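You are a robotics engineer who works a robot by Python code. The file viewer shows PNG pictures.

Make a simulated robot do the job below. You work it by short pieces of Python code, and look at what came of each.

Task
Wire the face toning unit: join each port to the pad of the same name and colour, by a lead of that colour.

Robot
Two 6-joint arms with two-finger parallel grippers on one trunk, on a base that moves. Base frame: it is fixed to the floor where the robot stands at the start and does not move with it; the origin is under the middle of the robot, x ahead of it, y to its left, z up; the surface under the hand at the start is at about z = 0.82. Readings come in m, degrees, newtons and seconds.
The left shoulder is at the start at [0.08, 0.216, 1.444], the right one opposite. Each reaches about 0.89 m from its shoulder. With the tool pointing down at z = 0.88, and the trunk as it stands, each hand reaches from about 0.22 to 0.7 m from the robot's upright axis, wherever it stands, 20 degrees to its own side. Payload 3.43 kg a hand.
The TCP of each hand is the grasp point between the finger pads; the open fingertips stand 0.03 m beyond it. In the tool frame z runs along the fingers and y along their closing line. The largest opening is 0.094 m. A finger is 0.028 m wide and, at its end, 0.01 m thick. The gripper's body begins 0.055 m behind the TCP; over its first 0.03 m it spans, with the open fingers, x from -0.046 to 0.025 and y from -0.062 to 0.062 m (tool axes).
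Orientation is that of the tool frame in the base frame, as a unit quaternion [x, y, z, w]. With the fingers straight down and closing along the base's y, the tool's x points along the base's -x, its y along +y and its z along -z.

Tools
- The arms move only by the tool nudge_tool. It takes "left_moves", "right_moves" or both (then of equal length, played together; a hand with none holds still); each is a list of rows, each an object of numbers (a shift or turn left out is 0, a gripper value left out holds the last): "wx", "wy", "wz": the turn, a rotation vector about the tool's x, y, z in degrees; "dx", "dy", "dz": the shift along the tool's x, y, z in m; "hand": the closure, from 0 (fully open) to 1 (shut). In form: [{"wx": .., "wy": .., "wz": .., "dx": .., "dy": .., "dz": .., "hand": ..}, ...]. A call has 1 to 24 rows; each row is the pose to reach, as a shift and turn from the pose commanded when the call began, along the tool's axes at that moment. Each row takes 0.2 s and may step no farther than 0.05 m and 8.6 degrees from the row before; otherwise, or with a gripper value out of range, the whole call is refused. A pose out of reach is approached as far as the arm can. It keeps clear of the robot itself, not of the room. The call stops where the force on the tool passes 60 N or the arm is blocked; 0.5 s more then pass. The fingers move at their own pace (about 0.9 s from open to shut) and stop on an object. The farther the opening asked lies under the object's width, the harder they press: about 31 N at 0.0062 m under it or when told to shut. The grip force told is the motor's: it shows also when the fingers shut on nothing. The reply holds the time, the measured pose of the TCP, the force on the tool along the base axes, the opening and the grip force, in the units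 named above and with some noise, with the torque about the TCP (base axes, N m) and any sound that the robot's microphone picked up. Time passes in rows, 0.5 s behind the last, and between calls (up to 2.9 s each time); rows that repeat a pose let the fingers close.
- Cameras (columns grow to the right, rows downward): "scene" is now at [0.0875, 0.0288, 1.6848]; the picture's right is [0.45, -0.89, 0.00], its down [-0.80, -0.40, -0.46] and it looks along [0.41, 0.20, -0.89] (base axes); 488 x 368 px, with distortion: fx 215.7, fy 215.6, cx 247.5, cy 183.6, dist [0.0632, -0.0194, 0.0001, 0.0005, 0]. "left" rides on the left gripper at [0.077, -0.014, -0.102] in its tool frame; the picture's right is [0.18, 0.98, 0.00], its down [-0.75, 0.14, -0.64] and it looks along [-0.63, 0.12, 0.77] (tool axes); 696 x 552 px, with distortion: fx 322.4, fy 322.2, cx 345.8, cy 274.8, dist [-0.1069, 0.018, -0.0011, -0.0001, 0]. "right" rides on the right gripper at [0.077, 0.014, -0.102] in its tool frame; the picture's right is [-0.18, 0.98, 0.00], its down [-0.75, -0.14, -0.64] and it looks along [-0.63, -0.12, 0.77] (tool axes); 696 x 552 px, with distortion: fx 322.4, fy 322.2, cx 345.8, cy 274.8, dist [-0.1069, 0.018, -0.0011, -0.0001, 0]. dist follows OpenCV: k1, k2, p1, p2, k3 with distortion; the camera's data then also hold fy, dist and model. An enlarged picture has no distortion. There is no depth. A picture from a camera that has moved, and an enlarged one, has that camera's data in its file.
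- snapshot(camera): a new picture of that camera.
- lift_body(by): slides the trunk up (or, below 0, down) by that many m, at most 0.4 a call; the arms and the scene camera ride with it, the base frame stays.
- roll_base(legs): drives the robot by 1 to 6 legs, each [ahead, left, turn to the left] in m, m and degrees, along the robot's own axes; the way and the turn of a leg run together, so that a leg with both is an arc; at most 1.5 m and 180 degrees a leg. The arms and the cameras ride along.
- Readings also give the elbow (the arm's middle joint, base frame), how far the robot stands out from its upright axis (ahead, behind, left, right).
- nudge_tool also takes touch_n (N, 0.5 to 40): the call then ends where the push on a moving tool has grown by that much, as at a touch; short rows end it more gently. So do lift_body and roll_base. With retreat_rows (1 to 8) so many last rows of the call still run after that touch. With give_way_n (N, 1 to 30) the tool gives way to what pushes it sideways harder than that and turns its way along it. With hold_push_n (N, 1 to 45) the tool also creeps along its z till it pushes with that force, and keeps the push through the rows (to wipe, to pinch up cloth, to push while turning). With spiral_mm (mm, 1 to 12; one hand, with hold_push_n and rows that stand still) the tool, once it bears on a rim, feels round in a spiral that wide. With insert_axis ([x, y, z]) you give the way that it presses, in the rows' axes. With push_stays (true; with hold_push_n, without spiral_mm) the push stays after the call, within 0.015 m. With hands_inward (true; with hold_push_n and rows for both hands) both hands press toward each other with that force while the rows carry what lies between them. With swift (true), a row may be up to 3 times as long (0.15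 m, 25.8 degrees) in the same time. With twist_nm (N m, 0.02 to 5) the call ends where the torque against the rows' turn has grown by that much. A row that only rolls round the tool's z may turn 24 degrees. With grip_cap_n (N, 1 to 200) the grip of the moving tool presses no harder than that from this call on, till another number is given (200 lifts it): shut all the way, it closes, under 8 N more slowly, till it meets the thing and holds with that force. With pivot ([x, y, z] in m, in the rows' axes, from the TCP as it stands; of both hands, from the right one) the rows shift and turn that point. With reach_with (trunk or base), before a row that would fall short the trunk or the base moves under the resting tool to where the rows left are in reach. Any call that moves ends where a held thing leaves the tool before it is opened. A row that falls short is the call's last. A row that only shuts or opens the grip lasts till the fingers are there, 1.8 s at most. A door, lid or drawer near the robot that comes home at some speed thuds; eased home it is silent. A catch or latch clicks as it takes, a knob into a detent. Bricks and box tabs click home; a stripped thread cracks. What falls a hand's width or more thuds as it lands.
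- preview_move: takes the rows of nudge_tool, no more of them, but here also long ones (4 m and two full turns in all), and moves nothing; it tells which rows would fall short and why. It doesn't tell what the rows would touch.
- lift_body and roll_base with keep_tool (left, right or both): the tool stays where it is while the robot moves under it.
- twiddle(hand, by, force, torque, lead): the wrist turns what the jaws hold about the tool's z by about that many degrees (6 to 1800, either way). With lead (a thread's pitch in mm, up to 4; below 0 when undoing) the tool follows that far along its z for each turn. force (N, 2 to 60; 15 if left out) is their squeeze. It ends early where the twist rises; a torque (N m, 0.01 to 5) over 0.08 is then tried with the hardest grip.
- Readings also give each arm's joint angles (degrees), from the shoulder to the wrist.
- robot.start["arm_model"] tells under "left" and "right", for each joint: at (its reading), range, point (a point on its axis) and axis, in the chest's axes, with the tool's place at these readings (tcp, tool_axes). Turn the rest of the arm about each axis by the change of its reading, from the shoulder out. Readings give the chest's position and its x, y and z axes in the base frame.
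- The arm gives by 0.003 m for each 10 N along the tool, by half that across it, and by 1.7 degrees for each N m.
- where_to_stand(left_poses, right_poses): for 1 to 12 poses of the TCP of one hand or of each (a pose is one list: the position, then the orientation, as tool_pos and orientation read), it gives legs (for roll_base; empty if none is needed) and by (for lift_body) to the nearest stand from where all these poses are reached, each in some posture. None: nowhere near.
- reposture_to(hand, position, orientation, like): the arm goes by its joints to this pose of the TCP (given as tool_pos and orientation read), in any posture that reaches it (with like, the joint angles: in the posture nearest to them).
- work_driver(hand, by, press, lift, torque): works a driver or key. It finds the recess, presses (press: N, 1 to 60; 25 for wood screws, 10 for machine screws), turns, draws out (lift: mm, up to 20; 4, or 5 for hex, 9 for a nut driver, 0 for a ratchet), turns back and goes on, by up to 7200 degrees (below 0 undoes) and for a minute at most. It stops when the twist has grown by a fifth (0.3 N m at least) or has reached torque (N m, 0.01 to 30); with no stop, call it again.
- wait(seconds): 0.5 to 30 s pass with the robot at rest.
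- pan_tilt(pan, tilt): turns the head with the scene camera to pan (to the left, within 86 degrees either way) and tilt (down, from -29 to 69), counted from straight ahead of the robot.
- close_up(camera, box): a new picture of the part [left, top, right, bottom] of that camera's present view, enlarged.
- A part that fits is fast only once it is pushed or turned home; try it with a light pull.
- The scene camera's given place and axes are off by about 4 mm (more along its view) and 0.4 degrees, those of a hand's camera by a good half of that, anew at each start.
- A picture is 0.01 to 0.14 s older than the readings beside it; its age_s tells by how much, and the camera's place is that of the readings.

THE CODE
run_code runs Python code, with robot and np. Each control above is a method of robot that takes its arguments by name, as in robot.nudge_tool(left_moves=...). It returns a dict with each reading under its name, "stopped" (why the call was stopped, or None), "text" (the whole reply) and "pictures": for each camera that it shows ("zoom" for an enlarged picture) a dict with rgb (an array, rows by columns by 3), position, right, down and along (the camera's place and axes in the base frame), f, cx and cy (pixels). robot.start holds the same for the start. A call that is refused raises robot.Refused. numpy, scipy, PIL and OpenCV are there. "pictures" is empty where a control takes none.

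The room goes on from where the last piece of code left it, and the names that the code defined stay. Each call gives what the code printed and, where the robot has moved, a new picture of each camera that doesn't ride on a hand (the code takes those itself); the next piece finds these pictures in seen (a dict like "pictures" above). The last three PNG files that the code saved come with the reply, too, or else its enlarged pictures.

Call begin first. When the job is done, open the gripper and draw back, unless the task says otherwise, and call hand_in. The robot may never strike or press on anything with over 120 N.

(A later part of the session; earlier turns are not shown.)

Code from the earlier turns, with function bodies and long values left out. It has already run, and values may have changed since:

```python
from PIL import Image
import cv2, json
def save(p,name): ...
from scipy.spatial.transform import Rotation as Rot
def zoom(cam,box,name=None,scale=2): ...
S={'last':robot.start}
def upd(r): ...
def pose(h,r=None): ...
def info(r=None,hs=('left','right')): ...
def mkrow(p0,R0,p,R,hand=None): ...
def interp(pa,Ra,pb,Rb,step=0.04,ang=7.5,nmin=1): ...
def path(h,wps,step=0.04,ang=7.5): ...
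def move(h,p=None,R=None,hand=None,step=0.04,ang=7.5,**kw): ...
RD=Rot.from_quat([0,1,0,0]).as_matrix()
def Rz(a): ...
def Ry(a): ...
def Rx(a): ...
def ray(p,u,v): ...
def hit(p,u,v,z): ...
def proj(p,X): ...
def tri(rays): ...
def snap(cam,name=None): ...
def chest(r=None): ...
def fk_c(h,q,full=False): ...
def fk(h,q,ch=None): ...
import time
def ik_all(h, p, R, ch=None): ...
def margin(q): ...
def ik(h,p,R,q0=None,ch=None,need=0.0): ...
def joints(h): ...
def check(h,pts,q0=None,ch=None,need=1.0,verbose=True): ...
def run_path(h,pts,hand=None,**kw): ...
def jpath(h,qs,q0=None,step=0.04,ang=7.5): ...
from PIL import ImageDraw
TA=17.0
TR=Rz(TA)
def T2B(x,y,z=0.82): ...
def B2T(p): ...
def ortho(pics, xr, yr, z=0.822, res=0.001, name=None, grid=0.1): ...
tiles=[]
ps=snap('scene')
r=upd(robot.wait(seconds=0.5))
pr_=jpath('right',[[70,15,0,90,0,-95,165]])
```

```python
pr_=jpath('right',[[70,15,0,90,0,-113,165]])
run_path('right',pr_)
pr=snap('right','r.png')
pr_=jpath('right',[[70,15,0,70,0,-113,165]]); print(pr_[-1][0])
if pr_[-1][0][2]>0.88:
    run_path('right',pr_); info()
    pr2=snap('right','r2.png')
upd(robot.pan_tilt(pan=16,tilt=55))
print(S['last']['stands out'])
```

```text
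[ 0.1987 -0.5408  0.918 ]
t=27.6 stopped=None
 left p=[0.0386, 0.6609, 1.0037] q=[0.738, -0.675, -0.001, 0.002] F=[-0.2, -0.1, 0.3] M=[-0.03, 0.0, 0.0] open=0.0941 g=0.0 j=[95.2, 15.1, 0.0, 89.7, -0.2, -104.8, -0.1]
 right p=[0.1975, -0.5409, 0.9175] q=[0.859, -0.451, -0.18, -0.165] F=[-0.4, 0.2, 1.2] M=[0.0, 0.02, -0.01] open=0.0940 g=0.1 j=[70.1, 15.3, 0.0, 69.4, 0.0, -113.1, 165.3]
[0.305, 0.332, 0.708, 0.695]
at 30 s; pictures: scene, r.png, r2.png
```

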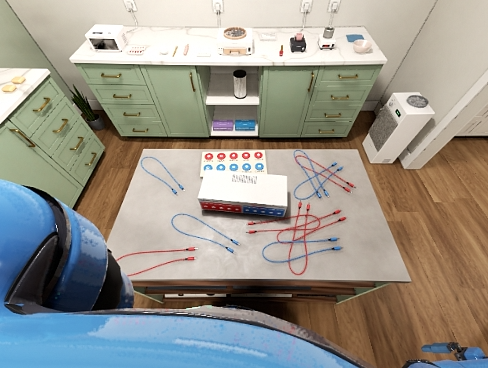

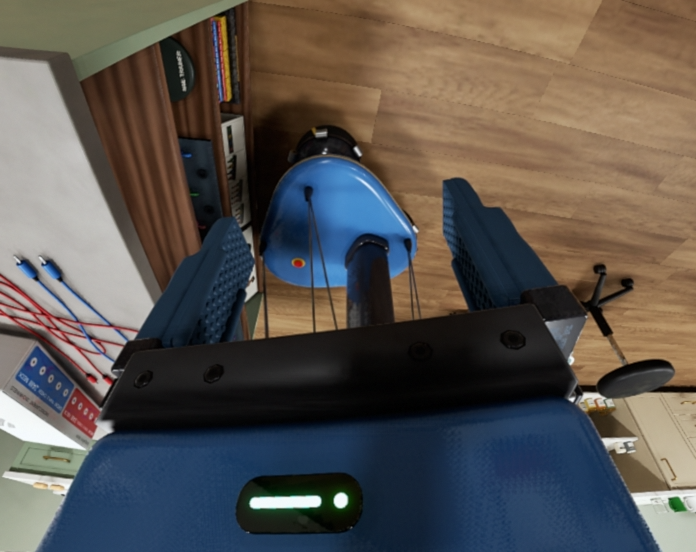

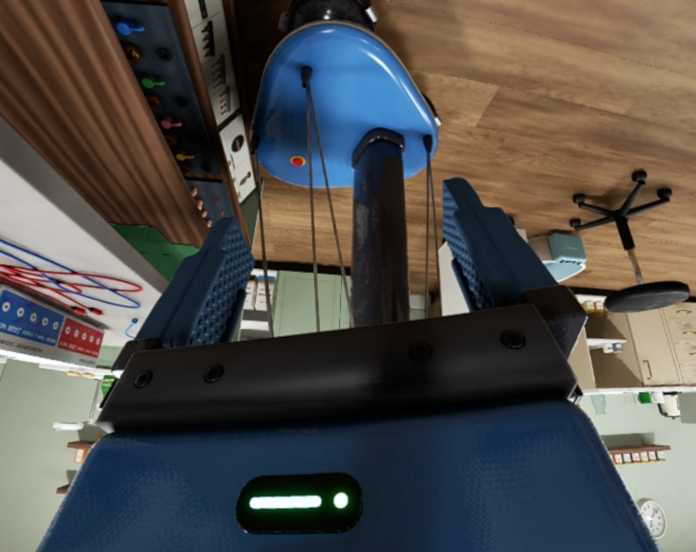

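```python
t0=time.time()
TA=15.9; TR=Rz(TA)
run_path('right',jpath('right',[[70,15,0,92,0,-105,120],[70,15,0,92,0,-107,0]])); 
print(time.time()-t0)
r=upd(robot.roll_base(legs=[[0,0,15.9]])); print(r['text']); print(time.time()-t0)
upd(robot.pan_tilt(pan=0,tilt=60))
```

```text
4.732802867889404
time_s: 36.7
left_tool_pos: [-0.1438, 0.6448, 1.0045]
left_orientation: [0.824, -0.566, 0.0, 0.002]
left_wrist_force: [-0.5, -0.6, -0.7]
left_moment: [0.01, 0.0, 0.0]
left_opening: 0.0941
left_gripper_force: 0.2
left_joint angles: [95.2, 15.1, 0.0, 89.7, -0.2, -104.8, -0.1]
left_elbow: [-0.0279, 0.3507, 1.1646]
right_tool_pos: [0.3955, -0.5461, 1.0166]
right_orientation: [0.455, 0.891, 0.002, 0.0]
right_wrist_force: [0.0, 0.2, 0.4]
right_moment: [-0.01, -0.01, 0.01]
right_opening: 0.094
right_gripper_force: 0.0
right_joint angles: [70.0, 15.1, 0.0, 91.9, 0.1, -107.2, 0.0]
right_elbow: [0.2126, -0.2932, 1.1652]
trunk travel left (down, up): [-0.835, 0.005]
robot x, y, heading: [0.0017, -0.0042, 16.0]
stands out: [0.305, 0.364, 0.707, 0.683]
chest position: [0.0017, -0.0005, 1.5038]
chest axes: [[0.9618, 0.2736, -0.0001], [-0.2736, 0.9618, 0.0005], [0.0002, -0.0004, 1.0]]
head pan, tilt: [16.1, 55.0]
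6.1287736892700195
at 38 s; pictures: scene
```

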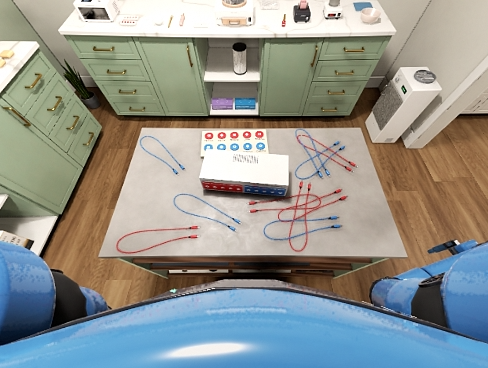

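```python
def Rt(yaw=0,tilt=0,top=False):
    # tool frame: yaw in table frame of the 'ahead' direction; tilt leans tool z toward that direction; top: camera on the upper/far side
    R=Rz(TA+yaw)@Ry(-tilt)@RD
    return R@Rz(180) if top else R
def goj(h,p,R,via=None,**kw):
    q=ik(h,p,R,joints(h),need=0.5)
    assert q is not None,'no ik'
    pts=jpath(h,(via or [])+[q]); pts[-1]=(np.array(p,float),R)
    zmin=min(a[0][2] for a in pts); print('q',q,'zmin %.3f'%zmin)
    assert zmin>min(p[2],pose(h)[0][2])-0.03
    return run_path(h,pts,**kw)
upd(robot.lift_body(by=-0.04))
r=goj('right',T2B(0.46,-0.08,0.96),Rt(-5,10)); info(hs=['right'])
pr=snap('right','r.png')
```

```text
q [-22.0402   3.1417   0.     103.829   -4.5626 -98.0155  25.9872] zmin 0.960
t=43.1 stopped=None
 right p=[0.4646, 0.0512, 0.9582] q=[-0.096, 0.992, 0.006, 0.086] F=[0.2, -0.1, -0.7] M=[0.02, 0.01, 0.03] open=0.0940 g=0.0 j=[-22.3, 3.4, 0.0, 103.2, -4.6, -97.9, 26.1]
at 43 s; pictures: scene, r.png
```

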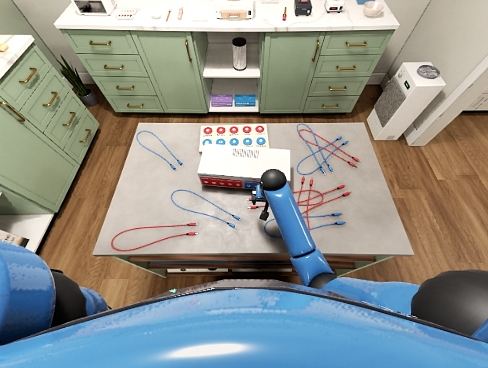

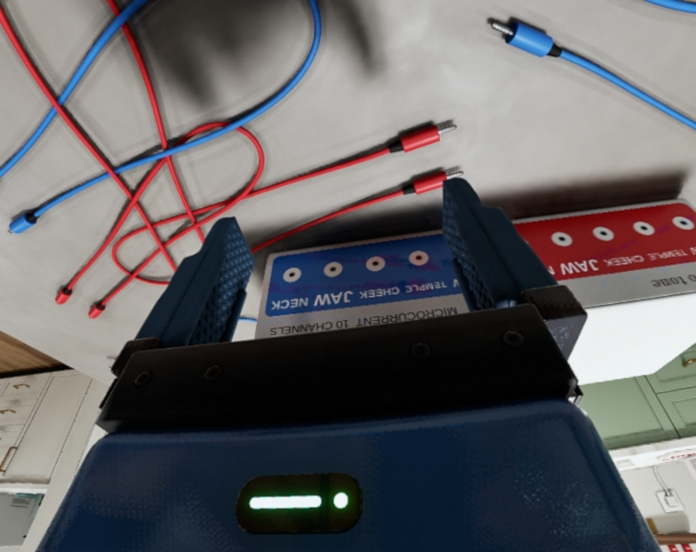

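```python
def snap(cam,name=None):
    r=robot.snapshot(camera=cam); upd(r); p=r['pictures'][cam]
    if cam!='scene': p['tool']=pose(cam,r); p['cam']=cam
    if name: save(p,name)
    return p
views={'right':[pr],'left':[]}
pr['tool']=pose('right'); pr['cam']='right'
plan=[((0.50,-0.10,0.93),-5,25),((0.50,0.0,0.93),25,25),((0.50,0.06,0.92),-5,30),((0.50,0.02,0.93),-35,25),((0.52,-0.05,0.99),-5,10),((0.52,-0.16,0.92),35,15),((0.52,-0.08,0.89),-5,15)]
for (x,y,z),yaw,tilt in plan:
    pts=path('right',[(T2B(x,y,z),Rt(yaw,tilt))])
    if check('right',pts) is None: print('skip',x,y,z); continue
    run_path('right',pts); upd(robot.wait(seconds=0.5))
    views['right'].append(snap('right'))
def sheet(ims,name,cols=3,w=464):
    ims=[Image.fromarray(np.asarray(i['rgb'] if isinstance(i,dict) else i).astype(np.uint8)) if not isinstance(i,Image.Image) else i for i in ims]
    h=int(w*ims[0].height/ims[0].width); rows=(len(ims)+cols-1)//cols
    S_=Image.new('RGB',(w*cols,h*rows))
    for k,i in enumerate(ims): S_.paste(i.resize((w,h),Image.LANCZOS),((k%cols)*w,(k//cols)*h))
    S_.save(name)
sheet(views['right'],'a.png')
for v in views['right']:
    p,R=v['tool']; print(R.T@(v['position']-p),R.T@v['along'],R.T@v['right'])
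```

```text
Traceback (most recent call last):
  File "code13", line 14, in <module>
    views['right'].append(snap('right'))
                          ~~~~^^^^^^^^^
  File "code13", line 4, in snap
    if cam!='scene': p['tool']=pose(cam,r); p['cam']=cam
                               ~~~~^^^^^^^
  File "code3", line 8, in pose
    return np.array(r[h+'_tool_pos'],float), Rot.from_quat(r[h+'_orientation']).as_matrix()
                    ~^^^^^^^^^^^^^^^
KeyError: 'right_tool_pos'
at 45 s; pictures: scene
```

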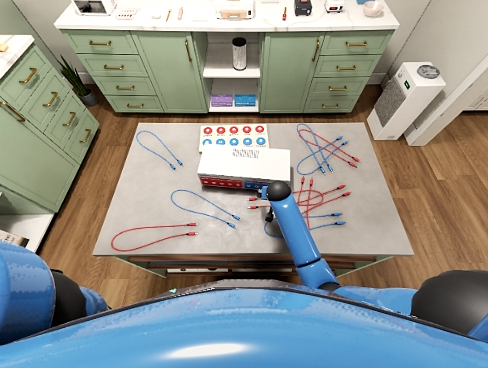

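```python
def snap(cam,name=None):
    r=robot.snapshot(camera=cam); p=r['pictures'][cam]
    if cam!='scene': p['tool']=pose(cam); p['cam']=cam
    if name: save(p,name)
    return p
views={'right':[],'left':[]}
def sheet(ims,name,cols=3,w=464):
    ims=[Image.fromarray(np.asarray(i['rgb'] if isinstance(i,dict) else i).astype(np.uint8)) if not isinstance(i,Image.Image) else i for i in ims]
    h=int(w*ims[0].height/ims[0].width); rows=(len(ims)+cols-1)//cols
    S_=Image.new('RGB',(w*cols,h*rows))
    for k,i in enumerate(ims): S_.paste(i.resize((w,h),Image.LANCZOS),((k%cols)*w,(k//cols)*h))
    S_.save(name)
for (x,y,z),yaw,tilt in plan:
    pts=path('right',[(T2B(x,y,z),Rt(yaw,tilt))])
    if check('right',pts) is None: print('skip',x,y,z); continue
    run_path('right',pts); upd(robot.wait(seconds=0.7))
    views['right'].append(snap('right'))
sheet(views['right'],'a.png')
for v in views['right']:
    p,R=v['tool']; print(R.T@(v['position']-p),R.T@v['along'],R.T@v['right'])
```

```text
[ 0.0764  0.0168 -0.1036] [-0.6306 -0.1167  0.7673] [-0.1829  0.9832 -0.0008]
[ 0.0757  0.0154 -0.1041] [-0.6299 -0.1189  0.7675] [-0.183   0.9831  0.0021]
[ 0.0752  0.0168 -0.1032] [-0.6304 -0.1165  0.7676] [-0.1833  0.9831 -0.0015]
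[ 0.0773  0.0143 -0.1037] [-0.6322 -0.1182  0.7658] [-0.1833  0.9831  0.0004]
[ 0.0776  0.0156 -0.1036] [-0.6304 -0.1167  0.7675] [-0.1834  0.9831 -0.001 ]
[ 0.075   0.0166 -0.1024] [-0.6313 -0.1178  0.7666] [-0.1828  0.9831  0.0004]
[ 0.0768  0.0162 -0.1051] [-0.6321 -0.1186  0.7658] [-0.1846  0.9828 -0.0001]
at 59 s; pictures: scene, a.png
```

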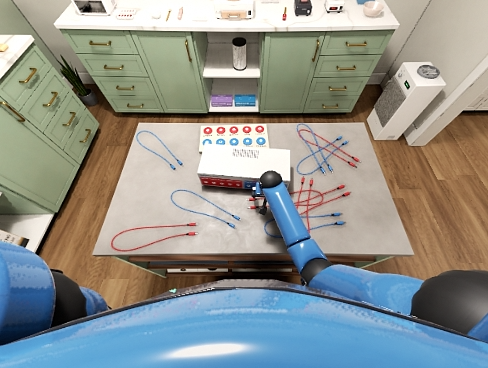

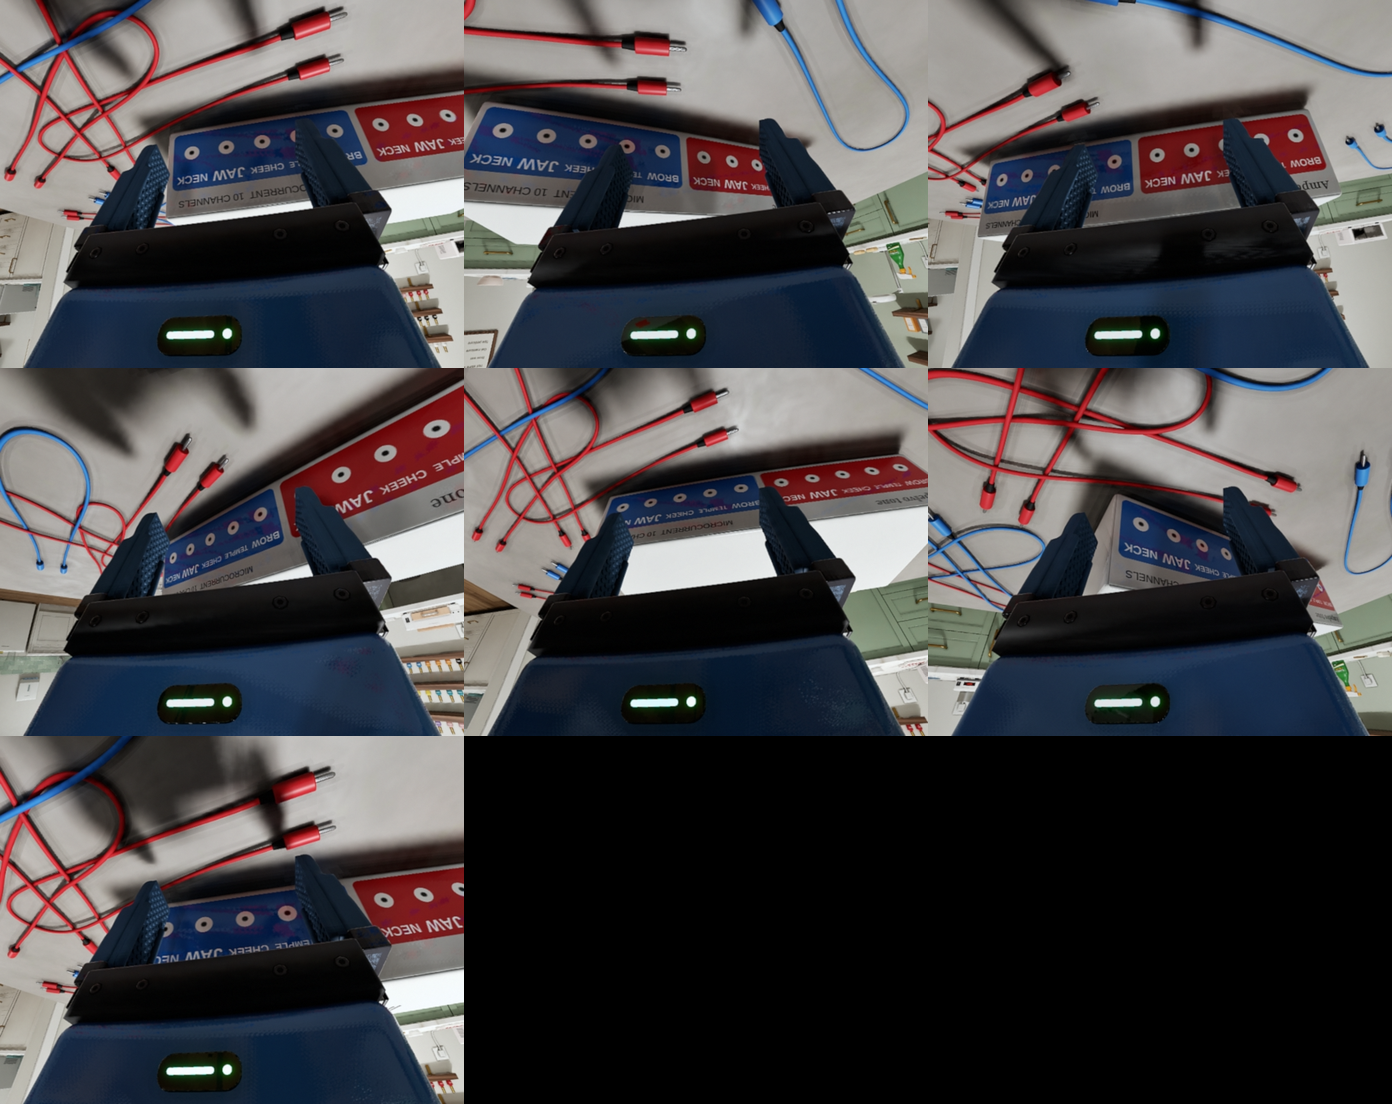

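```python
def rings(p,amin=40,amax=6000):
    im=np.asarray(p['rgb']).astype(np.float32); up=3
    im=cv2.resize(im,None,fx=up,fy=up,interpolation=cv2.INTER_CUBIC).clip(0,255)
    mx=im.max(2); mn=im.min(2); sat=(mx-mn)/(mx+8)
    out=[]
    m=((sat<0.36)).astype(np.uint8)
    n,lab,st,cen=cv2.connectedComponentsWithStats(m)
    for i in range(1,n):
        x,y,w,h,a=st[i]
        if a<amin*up*up*0.5 or a>amax*up*up: continue
        # refine with min-channel threshold
        pad=4*up; x0=max(0,x-pad); y0=max(0,y-pad)
        sub=mn[y0:y+h+pad,x0:x+w+pad]; L=(lab[y0:y+h+pad,x0:x+w+pad]==i)
        hi=np.percentile(sub[L],75); outer=cv2.dilate(L.astype(np.uint8),np.ones((13,13)))>0
        border=outer&~(cv2.dilate(L.astype(np.uint8),np.ones((7,7)))>0)
        lo=np.median(sub[border]); b=((sub>(hi+lo)/2)&outer).astype(np.uint8)
        cs,hier=cv2.findContours(b,cv2.RETR_CCOMP,cv2.CHAIN_APPROX_NONE)
        if not cs: continue
        k=int(np.argmax([cv2.contourArea(c) for c in cs])); c=cs[k]
        if len(c)<20: continue
        (ex,ey),(A,B),an=cv2.fitEllipse(c); ar=cv2.contourArea(c)
        if abs(ar/(np.pi*A*B/4+1e-6)-1)>0.03 or ar<amin*up*up: continue
        holes=[cs[j] for j in range(len(cs)) if hier[0][j][3]==k and len(cs[j])>8]
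        if len(holes)!=1: continue
        M=cv2.moments(holes[0]); hx,hy=M['m10']/M['m00'],M['m01']/M['m00']
        if np.hypot(hx-ex,hy-ey)>0.15*min(A,B): continue
        out.append(((ex+x0+.5)/up-.5,(ey+y0+.5)/up-.5,A/up,B/up,(hx+x0+.5)/up-.5,(hy+y0+.5)/up-.5))
    return np.array(out)
for v in views['right']:
    v['rings']=rings(v); print(len(v['rings']))
print(views['right'][4]['rings']); print(views['right'][0]['rings'])
```

```text
7
8
7
8
10
4
5
[[654.2729 148.9728   9.3347  22.6823 654.3548 148.5526]
 [611.4295 154.1202  10.104   22.1395 611.5531 153.6535]
 [567.3758 159.4432  10.5063  21.8453 567.4305 158.9796]
 [522.0243 165.192   10.9854  21.405  522.0564 164.6847]
 [475.6451 171.4209  11.8011  20.7311 475.6358 170.9425]
 [415.235  180.0782  11.8436  21.0021 414.9904 179.5726]
 [368.6865 187.1495  11.9549  20.5528 368.5952 186.6378]
 [323.3832 194.413   11.974   20.112  323.2479 193.9276]
 [279.379  201.8693  11.3067  19.7389 279.4854 201.2535]
 [237.672  209.1466  10.6841  19.3062 237.4831 208.6137]]
[[671.3448 173.2059  15.9068  25.6157 671.6018 172.8169]
 [621.8576 179.7396  16.7781  25.4615 622.1146 179.3033]
 [570.6715 186.5542  17.808   25.334  570.9368 186.1684]
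 [501.9324 196.0532  19.1587  25.0523 501.8005 195.6895]
 [392.7827 212.2504  19.6573  24.2475 392.74   211.7747]
 [339.0335 220.6017  19.5876  23.6582 339.0629 220.2782]
 [287.4394 228.973   18.5864  23.1207 287.1815 228.6856]]
at 59 s; pictures: none, as the robot has not moved
```

```python
from scipy.optimize import least_squares
V=views['right']
i4={k:V[4]['rings'][k] for k in range(10)}
# initial: triangulate from views 4 and 0
id0=[2,3,4,5,7,8,9]
P0={}
for k,r_ in zip(id0,V[0]['rings']):
    X,e=tri([ray(V[4],*i4[k][:2]),ray(V[0],*r_[:2])]); P0[k]=X; print(k,B2T(X),e)
zz=np.mean([X[2] for X in P0.values()])
PORT=np.array([hit(V[4],*i4[k][:2],zz) for k in range(10)])
def assoc(v,PTS,tol=12):
    uv=proj(v,PTS); obs=[]
    for r_ in v['rings']:
        d=np.linalg.norm(uv-r_[:2],axis=1); k=int(d.argmin())
        if d[k]<tol: obs.append((k,r_[:2]))
    return obs
def camM(v): return np.array(v['position']),np.stack([v['right'],v['down'],v['along']],1)
def withpose(v,o,M):
    w=dict(v); w['position']=o; w['right'],w['down'],w['along']=M[:,0],M[:,1],M[:,2]; return w
NOM={}
NOM['right']=(np.mean([v['tool'][1].T@(v['position']-v['tool'][0]) for v in V],0), Rot.from_matrix([v['tool'][1].T@camM(v)[1] for v in V]).mean().as_matrix())
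def campose(v,mode,x):
    if mode=='cam': o,M=camM(v)
    elif mode=='tool':
        p,R=v['tool']; o=p+R@NOM[v['cam']][0]; M=R@NOM[v['cam']][1]
    return withpose(v,o+M@x[:3],M@Rot.from_rotvec(x[3:6]).as_matrix())
for v in V: v['obs']=assoc(v,PORT)
for mode in ('cam','tool'):
    def res(x):
        P=x[6:].reshape(-1,3); out=[]
        for v in V:
            w=campose(v,mode,x)
            for k,uv in v['obs']: out.append(proj(w,P[k])-uv)
        return np.concatenate(out+[x[:3]/0.003*0.3,x[3:6]/0.005*0.3])
    s=least_squares(res,np.r_[np.zeros(6),PORT.ravel()])
    print(mode,'rms',np.sqrt(np.mean(s.fun**2)),s.x[:3],np.degrees(s.x[3:6])); print(np.array([B2T(a) for a in s.x[6:].reshape(-1,3)]))
```

```text
2 [0.5927 0.117  0.8612] [0.00026390655565003467, 0.00026390655564998203]
3 [0.589  0.0802 0.8612] [0.00024087453025338945, 0.0002408745302534154]
4 [0.5854 0.0434 0.8612] [0.00020230198372876628, 0.00020230198372868851]
5 [ 0.5807 -0.0042  0.8613] [0.00014178105204953707, 0.00014178105204957342]
7 [ 0.5733 -0.0778  0.8614] [5.683503722121194e-05, 5.6835037221192505e-05]
8 [ 0.5698 -0.1148  0.8613] [4.544553507607107e-05, 4.544553507597431e-05]
9 [ 0.5662 -0.1515  0.8613] [7.142688212902994e-05, 7.14268821291298e-05]
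cam rms 0.5153714613342583 [ 0.0047 -0.0002  0.0002] [-0.1263 -0.3405  0.1291]
[[ 0.6006  0.1912  0.8636]
 [ 0.5969  0.1548  0.8625]
 [ 0.5936  0.1184  0.8625]
 [ 0.5901  0.0821  0.8626]
 [ 0.5869  0.0458  0.8625]
 [ 0.5813 -0.0016  0.8628]
 [ 0.5771 -0.0385  0.8632]
 [ 0.5732 -0.0749  0.8632]
 [ 0.5696 -0.1115  0.8631]
 [ 0.5655 -0.1479  0.8632]]
tool rms 0.585684962911092 [ 0.0021 -0.0003  0.0008] [ 0.3415 -0.1473  0.0304]
[[ 0.5995  0.1899  0.8612]
 [ 0.5978  0.1557  0.8598]
 [ 0.595   0.1189  0.8589]
 [ 0.5907  0.0815  0.8593]
 [ 0.5858  0.0439  0.8602]
 [ 0.5817 -0.0032  0.8598]
 [ 0.5782 -0.0398  0.8595]
 [ 0.5745 -0.0768  0.8594]
 [ 0.5702 -0.1138  0.86  ]
 [ 0.5665 -0.1504  0.8601]]
at 59 s; pictures: none, as the robot has not moved
```

```python
za=zoom('right',[380,30,540,190],'a.png',1.3)
zb=zoom('right',[380,170,540,330],'b.png',1.3)
print({k:v for k,v in za.items() if k!='rgb'},za['rgb'].shape)
```

```text
{'position': array([0.4195, 0.0612, 0.9707]), 'right': array([-0.0165,  0.9987,  0.0483]), 'down': array([ 0.5772, -0.0299,  0.8161]), 'along': array([ 0.8164,  0.0414, -0.576 ]), 'f': 954.2, 'cx': -21.6, 'cy': 802.1, 'age_s': 0.103} (549, 696, 3)
at 59 s; pictures: a.png, b.png
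```

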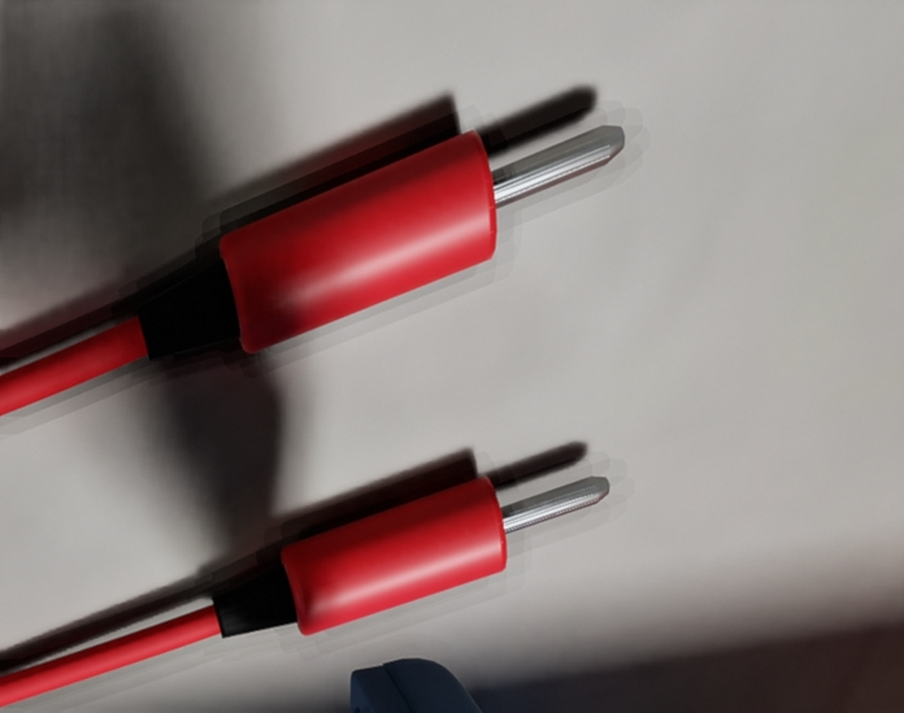

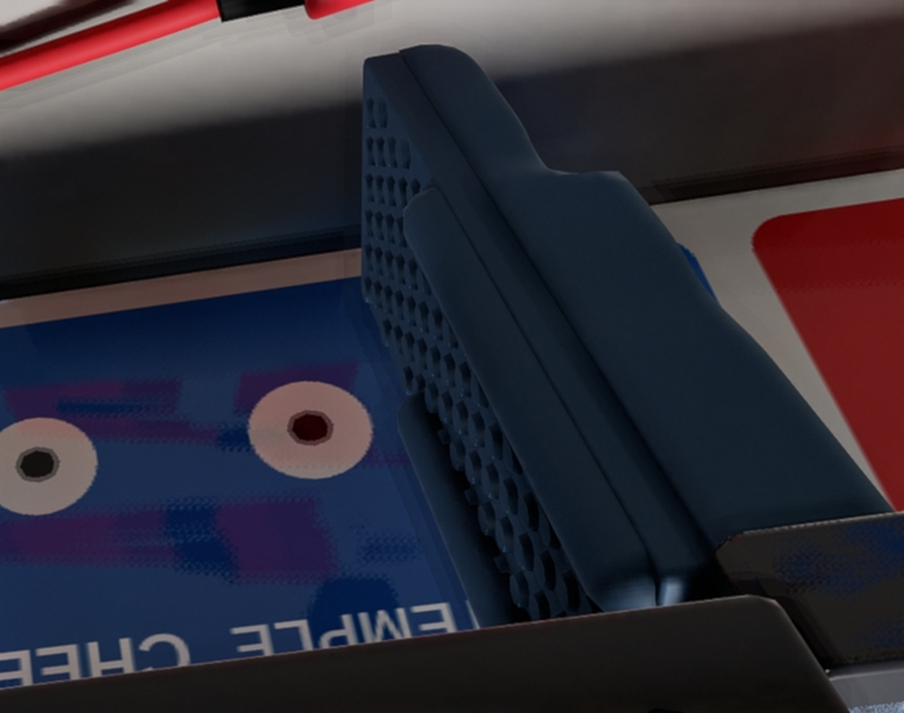

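```python
pts={'tip':(622,138),'pinb':(495,190),'f1':(478,131),'f2':(494,256),'r1':(220,240),'r2':(246,352),'rel':(143,337),'c1':(140,317),'c2':(148,357),'p1':(493,173),'p2':(497,207)}
Q={k:hit(za,u/1.3,v/1.3,0.8265) for k,(u,v) in pts.items()}
ax=Q['tip']-Q['rel']; ax/=np.linalg.norm(ax)
for k in Q: print(k,B2T(Q[k]),'along %.4f'%((Q[k]-Q['tip'])@ax))
def wid(p,a,b,X):
    o,d1=ray(p,*a); o,d2=ray(p,*b)
    n1=np.cross(d1,ax); n1/=np.linalg.norm(n1); n2=np.cross(d2,ax); n2/=np.linalg.norm(n2)
    return abs((X-o)@n1-(X-o)@n2)
mid=(Q['tip']+Q['rel'])/2
f=lambda k:np.array(pts[k])/1.3
print('body dia',wid(za,f('f1'),f('f2'),mid),wid(za,f('r1'),f('r2'),mid),'cable',wid(za,f('c1'),f('c2'),mid),'pin',wid(za,f('p1'),f('p2'),mid))
# finger corners
p,R=pose('right')
for x in (0.014,-0.014):
    print(proj(zb,p+R@np.array([x,0.047,0.03]))*1.3)
for uv in [(364,58),(364,302)]:
    o,d=ray(zb,uv[0]/1.3,uv[1]/1.3); o=R.T@(o-p); d=R.T@d
    print(o+d*(0.03-o[2])/d[2], o+d*(0.047-o[1])/d[1])
print('ring',[np.linalg.norm(np.cross(PORT[6]-zb['position'],ray(zb,u/1.3,v/1.3)[1])) for u,v in [(248,430),(372,428)]])
```

```text
tip [0.4872 0.0016 0.8265] along 0.0000
pinb [ 0.4886 -0.0107  0.8265] along -0.0123
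f1 [ 0.4825 -0.0128  0.8265] along -0.0137
f2 [ 0.4952 -0.0103  0.8265] along -0.0127
r1 [ 0.4853 -0.0389  0.8265] along -0.0400
r2 [ 0.4978 -0.0372  0.8265] along -0.0397
rel [ 0.4929 -0.0483  0.8265] along -0.0502
c1 [ 0.4907 -0.0483  0.8265] along -0.0500
c2 [ 0.4952 -0.0481  0.8265] along -0.0503
p1 [ 0.4869 -0.011   0.8265] along -0.0125
p2 [ 0.4903 -0.0103  0.8265] along -0.0122
body dia 0.011460254541925697 0.011272327039113392 cable 0.004068324320149686 pin 0.003099787399325862
[356.2073  36.32  ]
[354.9562 268.5277]
[0.0115 0.0478 0.03  ] [0.0132 0.047  0.0266]
[-0.0188  0.0481  0.03  ] [-0.0156  0.047   0.0255]
ring [np.float64(0.008581222700630413), np.float64(0.007759559847201098)]
at 59 s; pictures: none, as the robot has not moved
```

```python
zc=zoom('right',[170,170,330,330],'a.png',1.3)
def campose(v,mode,x):
    o,M=camM(v)
    if mode!='cam':
        p,R=v['tool']; o2=p+R@NOM[v['cam']][0]
        o=o2 if mode=='tool' else (o+o2)/2
    return withpose(v,o+M@x[:3],M@Rot.from_rotvec(x[3:6]).as_matrix())
def portmodel(y):
    c=y[:3]; d=Rz(y[3])@np.array([0,1,0]); sp,gap=y[4],y[5]
    s=np.array([gap/2+sp*(4-k) if k<5 else -gap/2-sp*(k-5) for k in range(10)])
    return c+np.outer(s,d)
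for mode in ('cam','tool','avg'):
    def res(x):
        P=portmodel(x[6:]); out=[]
        for v in V:
            w=campose(v,mode,x)
            for k,uv in v['obs']: out.append(proj(w,P[k])-uv)
        return np.concatenate(out+[x[:3]/0.003*0.5,x[3:6]/0.005*0.5])
    s=least_squares(res,np.r_[np.zeros(6),PORT.mean(0),10,0.037,0.048],x_scale='jac')
    print(mode,'rms',np.sqrt(np.mean(s.fun**2)),s.x[:3],np.degrees(s.x[3:6]),B2T(s.x[6:9]),s.x[9:]*[1,1000,1000])
for i in range(4):
    r=upd(robot.wait(seconds=0.5)); v=snap('right'); print(r['right_tool_pos'],r['right_orientation'],v['position'],v['along'],rings(v)[0][:2],r['chest position'],r['robot x, y, heading'])
```

```text
cam rms 0.5819937106536558 [ 0.0044 -0.0001  0.0001] [-0.072  -0.2598  0.1563] [0.5834 0.0219 0.8629] [10.0059 36.7731 47.4698]
tool rms 0.5589470103785428 [ 0.0021 -0.0014  0.0014] [ 0.0889 -0.1928  0.0548] [0.5844 0.0203 0.8595] [10.0843 37.0461 47.5011]
avg rms 0.4124537667639793 [ 0.0032 -0.0007  0.0008] [ 0.0084 -0.2268  0.1053] [0.5839 0.0211 0.8612] [10.0451 36.9079 47.4821]
[0.5218, 0.0648, 0.8906] [-0.097, 0.987, 0.013, 0.13] [0.4194 0.0612 0.9707] [ 0.8164  0.0414 -0.576 ] [635.1837 237.9536] [-0.0003, 0.0001, 1.4644] [0.0017, -0.0041, 15.9]
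[0.5218, 0.0648, 0.8906] [-0.097, 0.987, 0.013, 0.13] [0.4194 0.0611 0.9707] [ 0.8164  0.0415 -0.576 ] [635.1862 237.9102] [-0.0003, 0.0, 1.4644] [0.0017, -0.0041, 15.9]
[0.5218, 0.0648, 0.8906] [-0.097, 0.987, 0.013, 0.13] [0.4194 0.0611 0.9707] [ 0.8164  0.0415 -0.576 ] [635.1349 237.8795] [-0.0003, 0.0, 1.4644] [0.0017, -0.0041, 15.9]
[0.5218, 0.0648, 0.8906] [-0.097, 0.987, 0.013, 0.13] [0.4194 0.0612 0.9707] [ 0.8164  0.0415 -0.576 ] [635.0921 237.8742] [-0.0003, 0.0, 1.4644] [0.0017, -0.0041, 15.9]
at 61 s; pictures: scene, a.png
```

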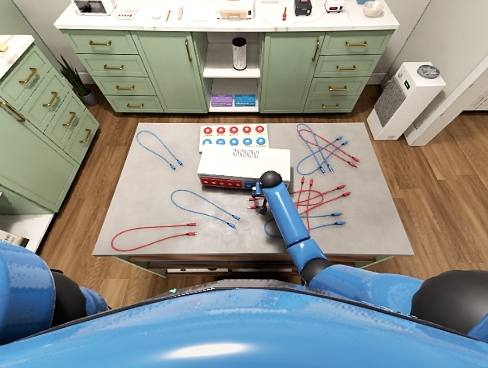

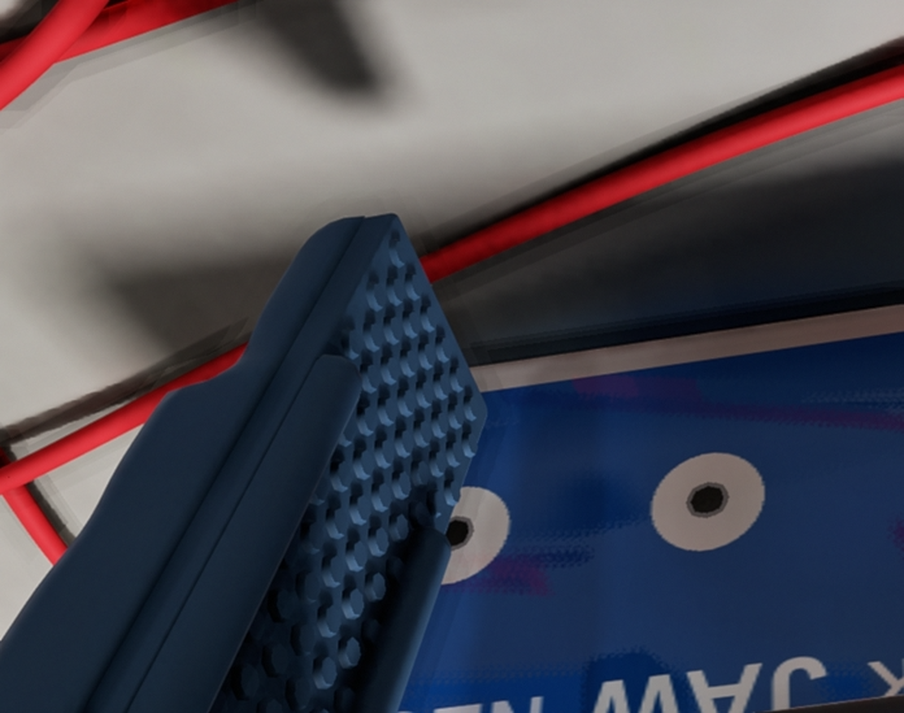

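```python
def toolcam(h,x,v):
    # camera model expressed in the tool frame
    o,M=NOM[h]; return withpose(v,o+M@x[:3],M@Rot.from_rotvec(x[3:6]).as_matrix())
fobs=[(zb,(1,1),(364,58)),(zb,(-1,1),(364,302)),(zc,(1,-1),(398,214)),(zc,(-1,-1),(487,410))]
for free in (0,1):
    def res(x):
        P=portmodel(x[6:12]); out=[]
        for v in V:
            w=campose(v,'avg',x)
            for k,uv in v['obs']: out.append((proj(w,P[k])-uv)/0.8)
        for z,(sx,sy),uv in fobs:
            out.append((proj(toolcam('right',x,z),[sx*x[12],sy*x[14],x[13]])-np.array(uv)/1.3)/2.0)
        return np.concatenate(out+[x[:3]/0.003,x[3:6]/0.005,[(x[12]-0.014)/0.001,(x[13]-0.03)/(0.005 if free else 0.0003),(x[14]-0.047)/0.001]])
    s=least_squares(res,np.r_[np.zeros(6),PORT.mean(0),10,0.037,0.048,0.014,0.03,0.047],x_scale='jac')
    print('rms',np.sqrt(np.mean(s.fun**2)),s.x[:3],np.degrees(s.x[3:6]),B2T(s.x[6:9]),s.x[9:12]*[1,1000,1000],s.x[12:],s.fun[-17:])
    print(toolcam('right',s.x,zb)['position'])
    if not free: sR=s.x.copy()
```

```text
rms 0.8128556800655234 [ 0.001  -0.0028  0.0014] [-0.0894 -0.0469  0.0753] [0.5833 0.02   0.8592] [10.2599 36.9499 47.6316] [0.014  0.0299 0.0476] [-0.6039  0.4431 -1.3461 -3.1866 -1.7613 -0.2137  0.6741  2.6493  0.3341 -0.9288  0.4565 -0.3122 -0.1637  0.263   0.0358 -0.2302  0.6354]
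[ 0.0773  0.0172 -0.1008]
rms 0.8050054157158026 [ 0.0009 -0.0017  0.001 ] [-0.0386 -0.0137  0.0576] [0.5834 0.0199 0.8602] [10.2896 36.9475 47.6318] [0.0139 0.0282 0.0473] [-0.5942  0.5671 -1.3785 -3.0427 -1.8171 -0.2202  0.5637  2.7135  0.3029 -0.5636  0.3458 -0.1349 -0.0477  0.2011 -0.0572 -0.3689  0.3221]
[ 0.0767  0.017  -0.1018]
at 61 s; pictures: none, as the robot has not moved
```

```python
CAL={'right':np.r_[0.001,-0.0022,0.0012,np.radians([-0.06,-0.03,0.065])],'left':np.zeros(6)}
def cal(v): return campose(v,'avg',CAL[v['cam']])
def hsnap(h,name=None,settle=0.5):
    if settle: upd(robot.wait(seconds=settle))
    return cal(snap(h,name))
def hzoom(h,box,name=None,scale=1):
    p=zoom(h,box,name,scale); p['tool']=pose(h); p['cam']=h; return cal(p)
def tool_from_cam(v):
    h=v['cam']; o,M=camM(v); x=CAL[h]; Mn=NOM[h][1]@Rot.from_rotvec(x[3:6]).as_matrix(); on=NOM[h][0]+NOM[h][1]@x[:3]
    R=M@Mn.T; return o-R@on,R
def grip(h,opening,**kw):
    c=float(np.clip(1-opening/0.094,0,1))
    return upd(robot.nudge_tool(**{h+'_moves':[dict(hand=c)]},**kw))
def base(): 
    x,y,hd=S['last']['robot x, y, heading']; t=B2T([x,y,0]); return np.array([t[0],t[1],hd-TA])
move('right',T2B(0.46,-0.06,0.93),Rt(-5,0))
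grip('right',0.03)
move('right',T2B(0.37,-0.02,0.90),Rt(0,0)); info(hs=['right'])
v=hsnap('right','r.png')
move('right',T2B(0.37,-0.02,0.862),Rt(0,0))
p,R=pose('right')
r=run_path('right',interp(p,R,p-[0,0,0.022],R,step=0.001),touch_n=3); print(r['text'])
r=upd(robot.wait(seconds=1)); print(r['right_mean force'],r['right_tool_pos'])
v=hsnap('right'); print(tool_from_cam(v)[0])
move('right',pose('right')[0]+[0,0,0.05])
```

```text
t=64.6 stopped=None
 right p=[0.365, 0.0809, 0.8997] q=[-0.14, 0.99, -0.003, -0.001] F=[0.2, -0.1, -1.1] M=[-0.02, -0.01, 0.0] open=0.0301 g=0.1 j=[-33.6, -0.6, 0.0, 97.9, -0.2, -97.5, 33.3]
STOPPED stopped in row 13 (right hand): the force on the tool changed by as much as was asked; the commanded pose now lies on the row's line, as far along as the tool got
time_s: 69.0
left_tool_pos: [-0.1427, 0.6462, 0.9643]
left_orientation: [0.824, -0.566, 0.0, 0.002]
left_wrist_force: [0.1, -0.6, 0.0]
left_moment: [-0.02, 0.03, -0.02]
left_opening: 0.0941
left_gripper_force: 0.2
left_joint angles: [95.2, 15.1, 0.0, 89.7, -0.2, -104.8, -0.1]
left_elbow: [-0.0276, 0.3516, 1.125]
right_tool_pos: [0.3613, 0.0829, 0.8492]
right_orientation: [-0.136, 0.991, 0.002, 0.002]
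right_wrist_force: [-0.6, -0.4, -0.2]
right_moment: [-0.04, -0.01, -0.02]
right_opening: 0.0301
right_gripper_force: 0.4
right_joint angles: [-34.3, -0.7, 0.0, 89.1, 0.0, -88.0, 34.5]
right_elbow: [0.1553, -0.163, 1.1001]
right joints allow a turn about the tool's z of: [130.0, -200.0]
trunk travel left (down, up): [-0.795, 0.045]
robot x, y, heading: [0.0017, -0.0041, 15.9]
stands out: [0.422, 0.364, 0.708, 0.352]
chest position: [0.0006, -0.0004, 1.4635]
chest axes: [[0.962, 0.2729, 0.0], [-0.2729, 0.962, -0.0001], [0.0, 0.0001, 1.0]]
head pan, tilt: [0.0, 59.9]
stopped in row 13 (right hand): the force on the tool changed by as much as was asked; the commanded pose now lies on the row's line, as far along as the tool got
[0.01, -0.46, 0.62] [0.3613, 0.0829, 0.8492]
[0.3605 0.0829 0.8495]
at 71 s; pictures: scene, r.png
```

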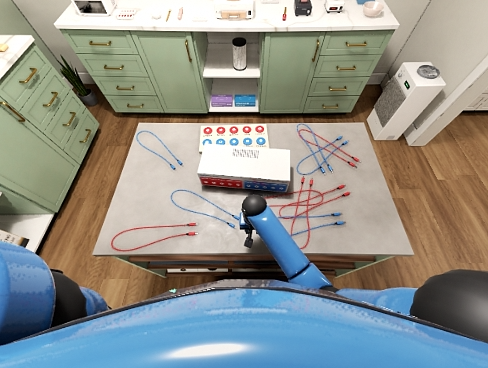

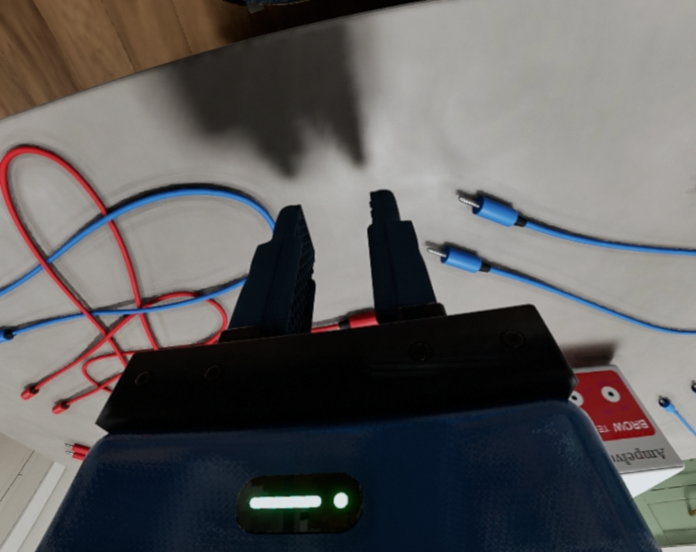

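```python
move('right',T2B(0.40,-0.10,0.96),Rt(0,0))
run_path('right',jpath('right',[[20,10,0,100,0,-108,0],[80,10,0,100,0,-108,0]]))
r=goj('left',T2B(0.48,0.12,0.96),Rt(-5,15))
planL=[((0.52,0.14,0.93),-5,25),((0.52,0.05,0.93),-35,25),((0.50,-0.02,0.92),-5,30),((0.50,0.02,0.93),25,25),((0.53,0.08,0.99),-5,10),((0.54,0.20,0.92),-45,15),((0.54,0.12,0.89),-5,15),((0.52,0.08,0.91),10,5)]
for (x,y,z),yaw,tilt in planL:
    pts=path('left',[(T2B(x,y,z),Rt(yaw,tilt))])
    if check('left',pts) is None: print('skip',x,y,z); continue
    run_path('left',pts); upd(robot.wait(seconds=0.7))
    views['left'].append(snap('left'))
VL=views['left']
NOM['left']=(np.mean([v['tool'][1].T@(v['position']-v['tool'][0]) for v in VL],0), Rot.from_matrix([v['tool'][1].T@camM(v)[1] for v in VL]).mean().as_matrix())
print(NOM['left'])
PORT=portmodel(sR[6:12])
for v in VL: v['rings']=rings(v); v['obs']=assoc(v,PORT,14); print(len(v['rings']),len(v['obs']))
zl1=zoom('left',[150,160,310,320],'a.png',1.3)
zl2=zoom('left',[380,180,540,340],'b.png',1.3)
```

```text
q [-14.7694   1.0728   0.     105.6986  -2.5494 -91.9665   9.4128] zmin 0.957
(array([ 0.0767, -0.0159, -0.1018]), array([[ 0.1845, -0.7532, -0.6314],
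       [ 0.9828,  0.1421,  0.1177],
       [ 0.0011, -0.6423,  0.7665]]))
9 7
8 6
8 7
8 8
9 9
5 4
5 5
6 6
at 98 s; pictures: scene, a.png, b.png
```

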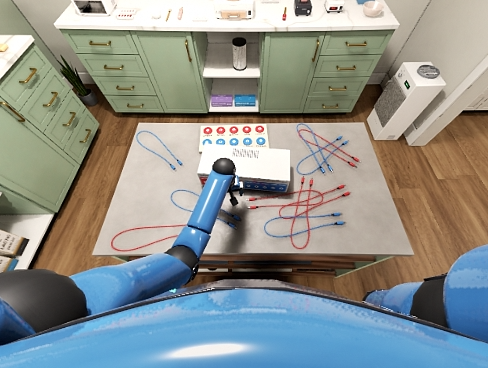

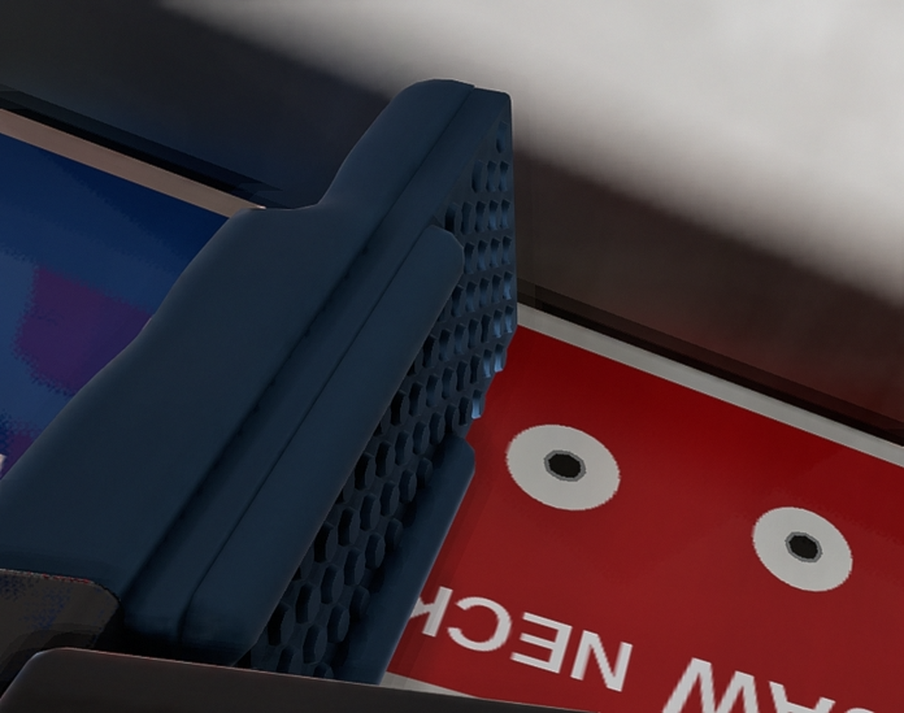

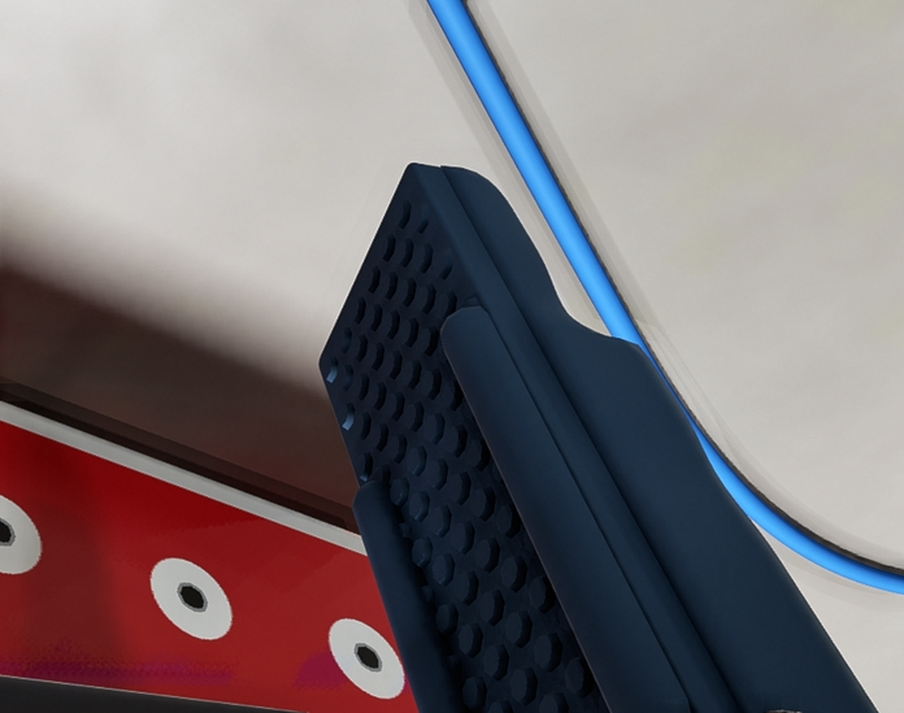

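```python
fobsL=[(zl1,(1,-1),(511,92)),(zl1,(-1,-1),(517,327)),(zl2,(1,1),(411,161)),(zl2,(-1,1),(317,365))]
def res(x):
    P=portmodel(x[12:18]); out=[]
    for h,xx,VV,fo in (('right',x[:6],V,fobs),('left',x[6:12],VL,fobsL)):
        for v in VV:
            w=campose(v,'avg',xx)
            for k,uv in v['obs']: out.append((proj(w,P[k])-uv)/0.8)
        for z,(sx,sy),uv in fo:
            out.append((proj(toolcam(h,xx,z),[sx*x[18],sy*x[20],x[19]])-np.array(uv)/1.3)/2.0)
        out+=[xx[:3]/0.003,xx[3:6]/0.005]
    return np.concatenate(out+[[(x[18]-0.014)/0.001,(x[19]-0.03)/0.001,(x[20]-0.047)/0.001]])
s=least_squares(res,np.r_[np.zeros(12),PORT.mean(0),10,0.037,0.048,0.014,0.03,0.047],x_scale='jac',loss='soft_l1')
print('rms',np.sqrt(np.mean(s.fun**2)),s.x[:3],np.degrees(s.x[3:6]),s.x[6:9],np.degrees(s.x[9:12]),B2T(s.x[12:15]),s.x[15:18]*[1,1000,1000],s.x[18:],s.fun[-17:])
CAL={'right':s.x[:6].copy(),'left':s.x[6:12].copy()}; PM=s.x[12:18].copy(); PORT=portmodel(PM)
for h in CAL: print(toolcam(h,CAL[h],zb)['position'])
print(np.array([B2T(a) for a in PORT]))
for v in V+VL:
    w=cal(v); e=np.array([proj(w,PORT[k])-uv for k,uv in v['obs']]); print(v['cam'],e.mean(0),e.std(0))
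```

```text
rms 0.7638161676758121 [ 0.0012 -0.0025  0.0009] [-0.166  -0.0888  0.153 ] [ 0.0024 -0.0013  0.0028] [-0.3521 -0.2535 -0.0148] [0.5834 0.02   0.8599] [10.0845 36.9375 47.7997] [0.0138 0.0297 0.0478] [ 0.064   0.2177  0.6516  0.3657  0.6767  0.0414  1.0868 -0.3725  0.7929 -0.4393  0.9465 -1.2291 -0.8849 -0.0517 -0.1921 -0.2857  0.7597]
[ 0.0774  0.0174 -0.1014]
[ 0.0763 -0.0134 -0.0988]
[[ 0.6008  0.1908  0.8599]
 [ 0.5971  0.1541  0.8599]
 [ 0.5933  0.1173  0.8599]
 [ 0.5896  0.0806  0.8599]
 [ 0.5858  0.0438  0.8599]
 [ 0.581  -0.0037  0.8599]
 [ 0.5773 -0.0405  0.8599]
 [ 0.5735 -0.0772  0.8599]
 [ 0.5698 -0.114   0.8599]
 [ 0.566  -0.1507  0.8599]]
right [0.2096 0.1621] [0.3099 0.194 ]
right [ 0.3855 -0.1483] [0.3   0.257]
right [ 0.0996 -0.6412] [0.3721 0.1724]
right [0.2208 0.7678] [0.2188 0.617 ]
right [-0.8291  0.2445] [0.125  0.1192]
right [ 0.2524 -0.8949] [0.1347 0.0434]
right [ 0.6898 -0.0685] [0.1372 0.0695]
left [ 0.4576 -0.1755] [0.2183 0.3382]
left [ 0.5394 -0.7152] [0.1381 0.2558]
left [-0.7518  0.1202] [0.2443 0.0539]
left [0.1105 0.1976] [0.1339 0.3341]
left [-0.0786  0.4857] [0.1381 0.12  ]
left [-1.2351 -0.0481] [0.2061 0.1875]
left [ 0.2533 -0.0645] [0.2843 0.1153]
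left [-0.6865 -0.2307] [0.1054 0.1669]
at 98 s; pictures: none, as the robot has not moved
```

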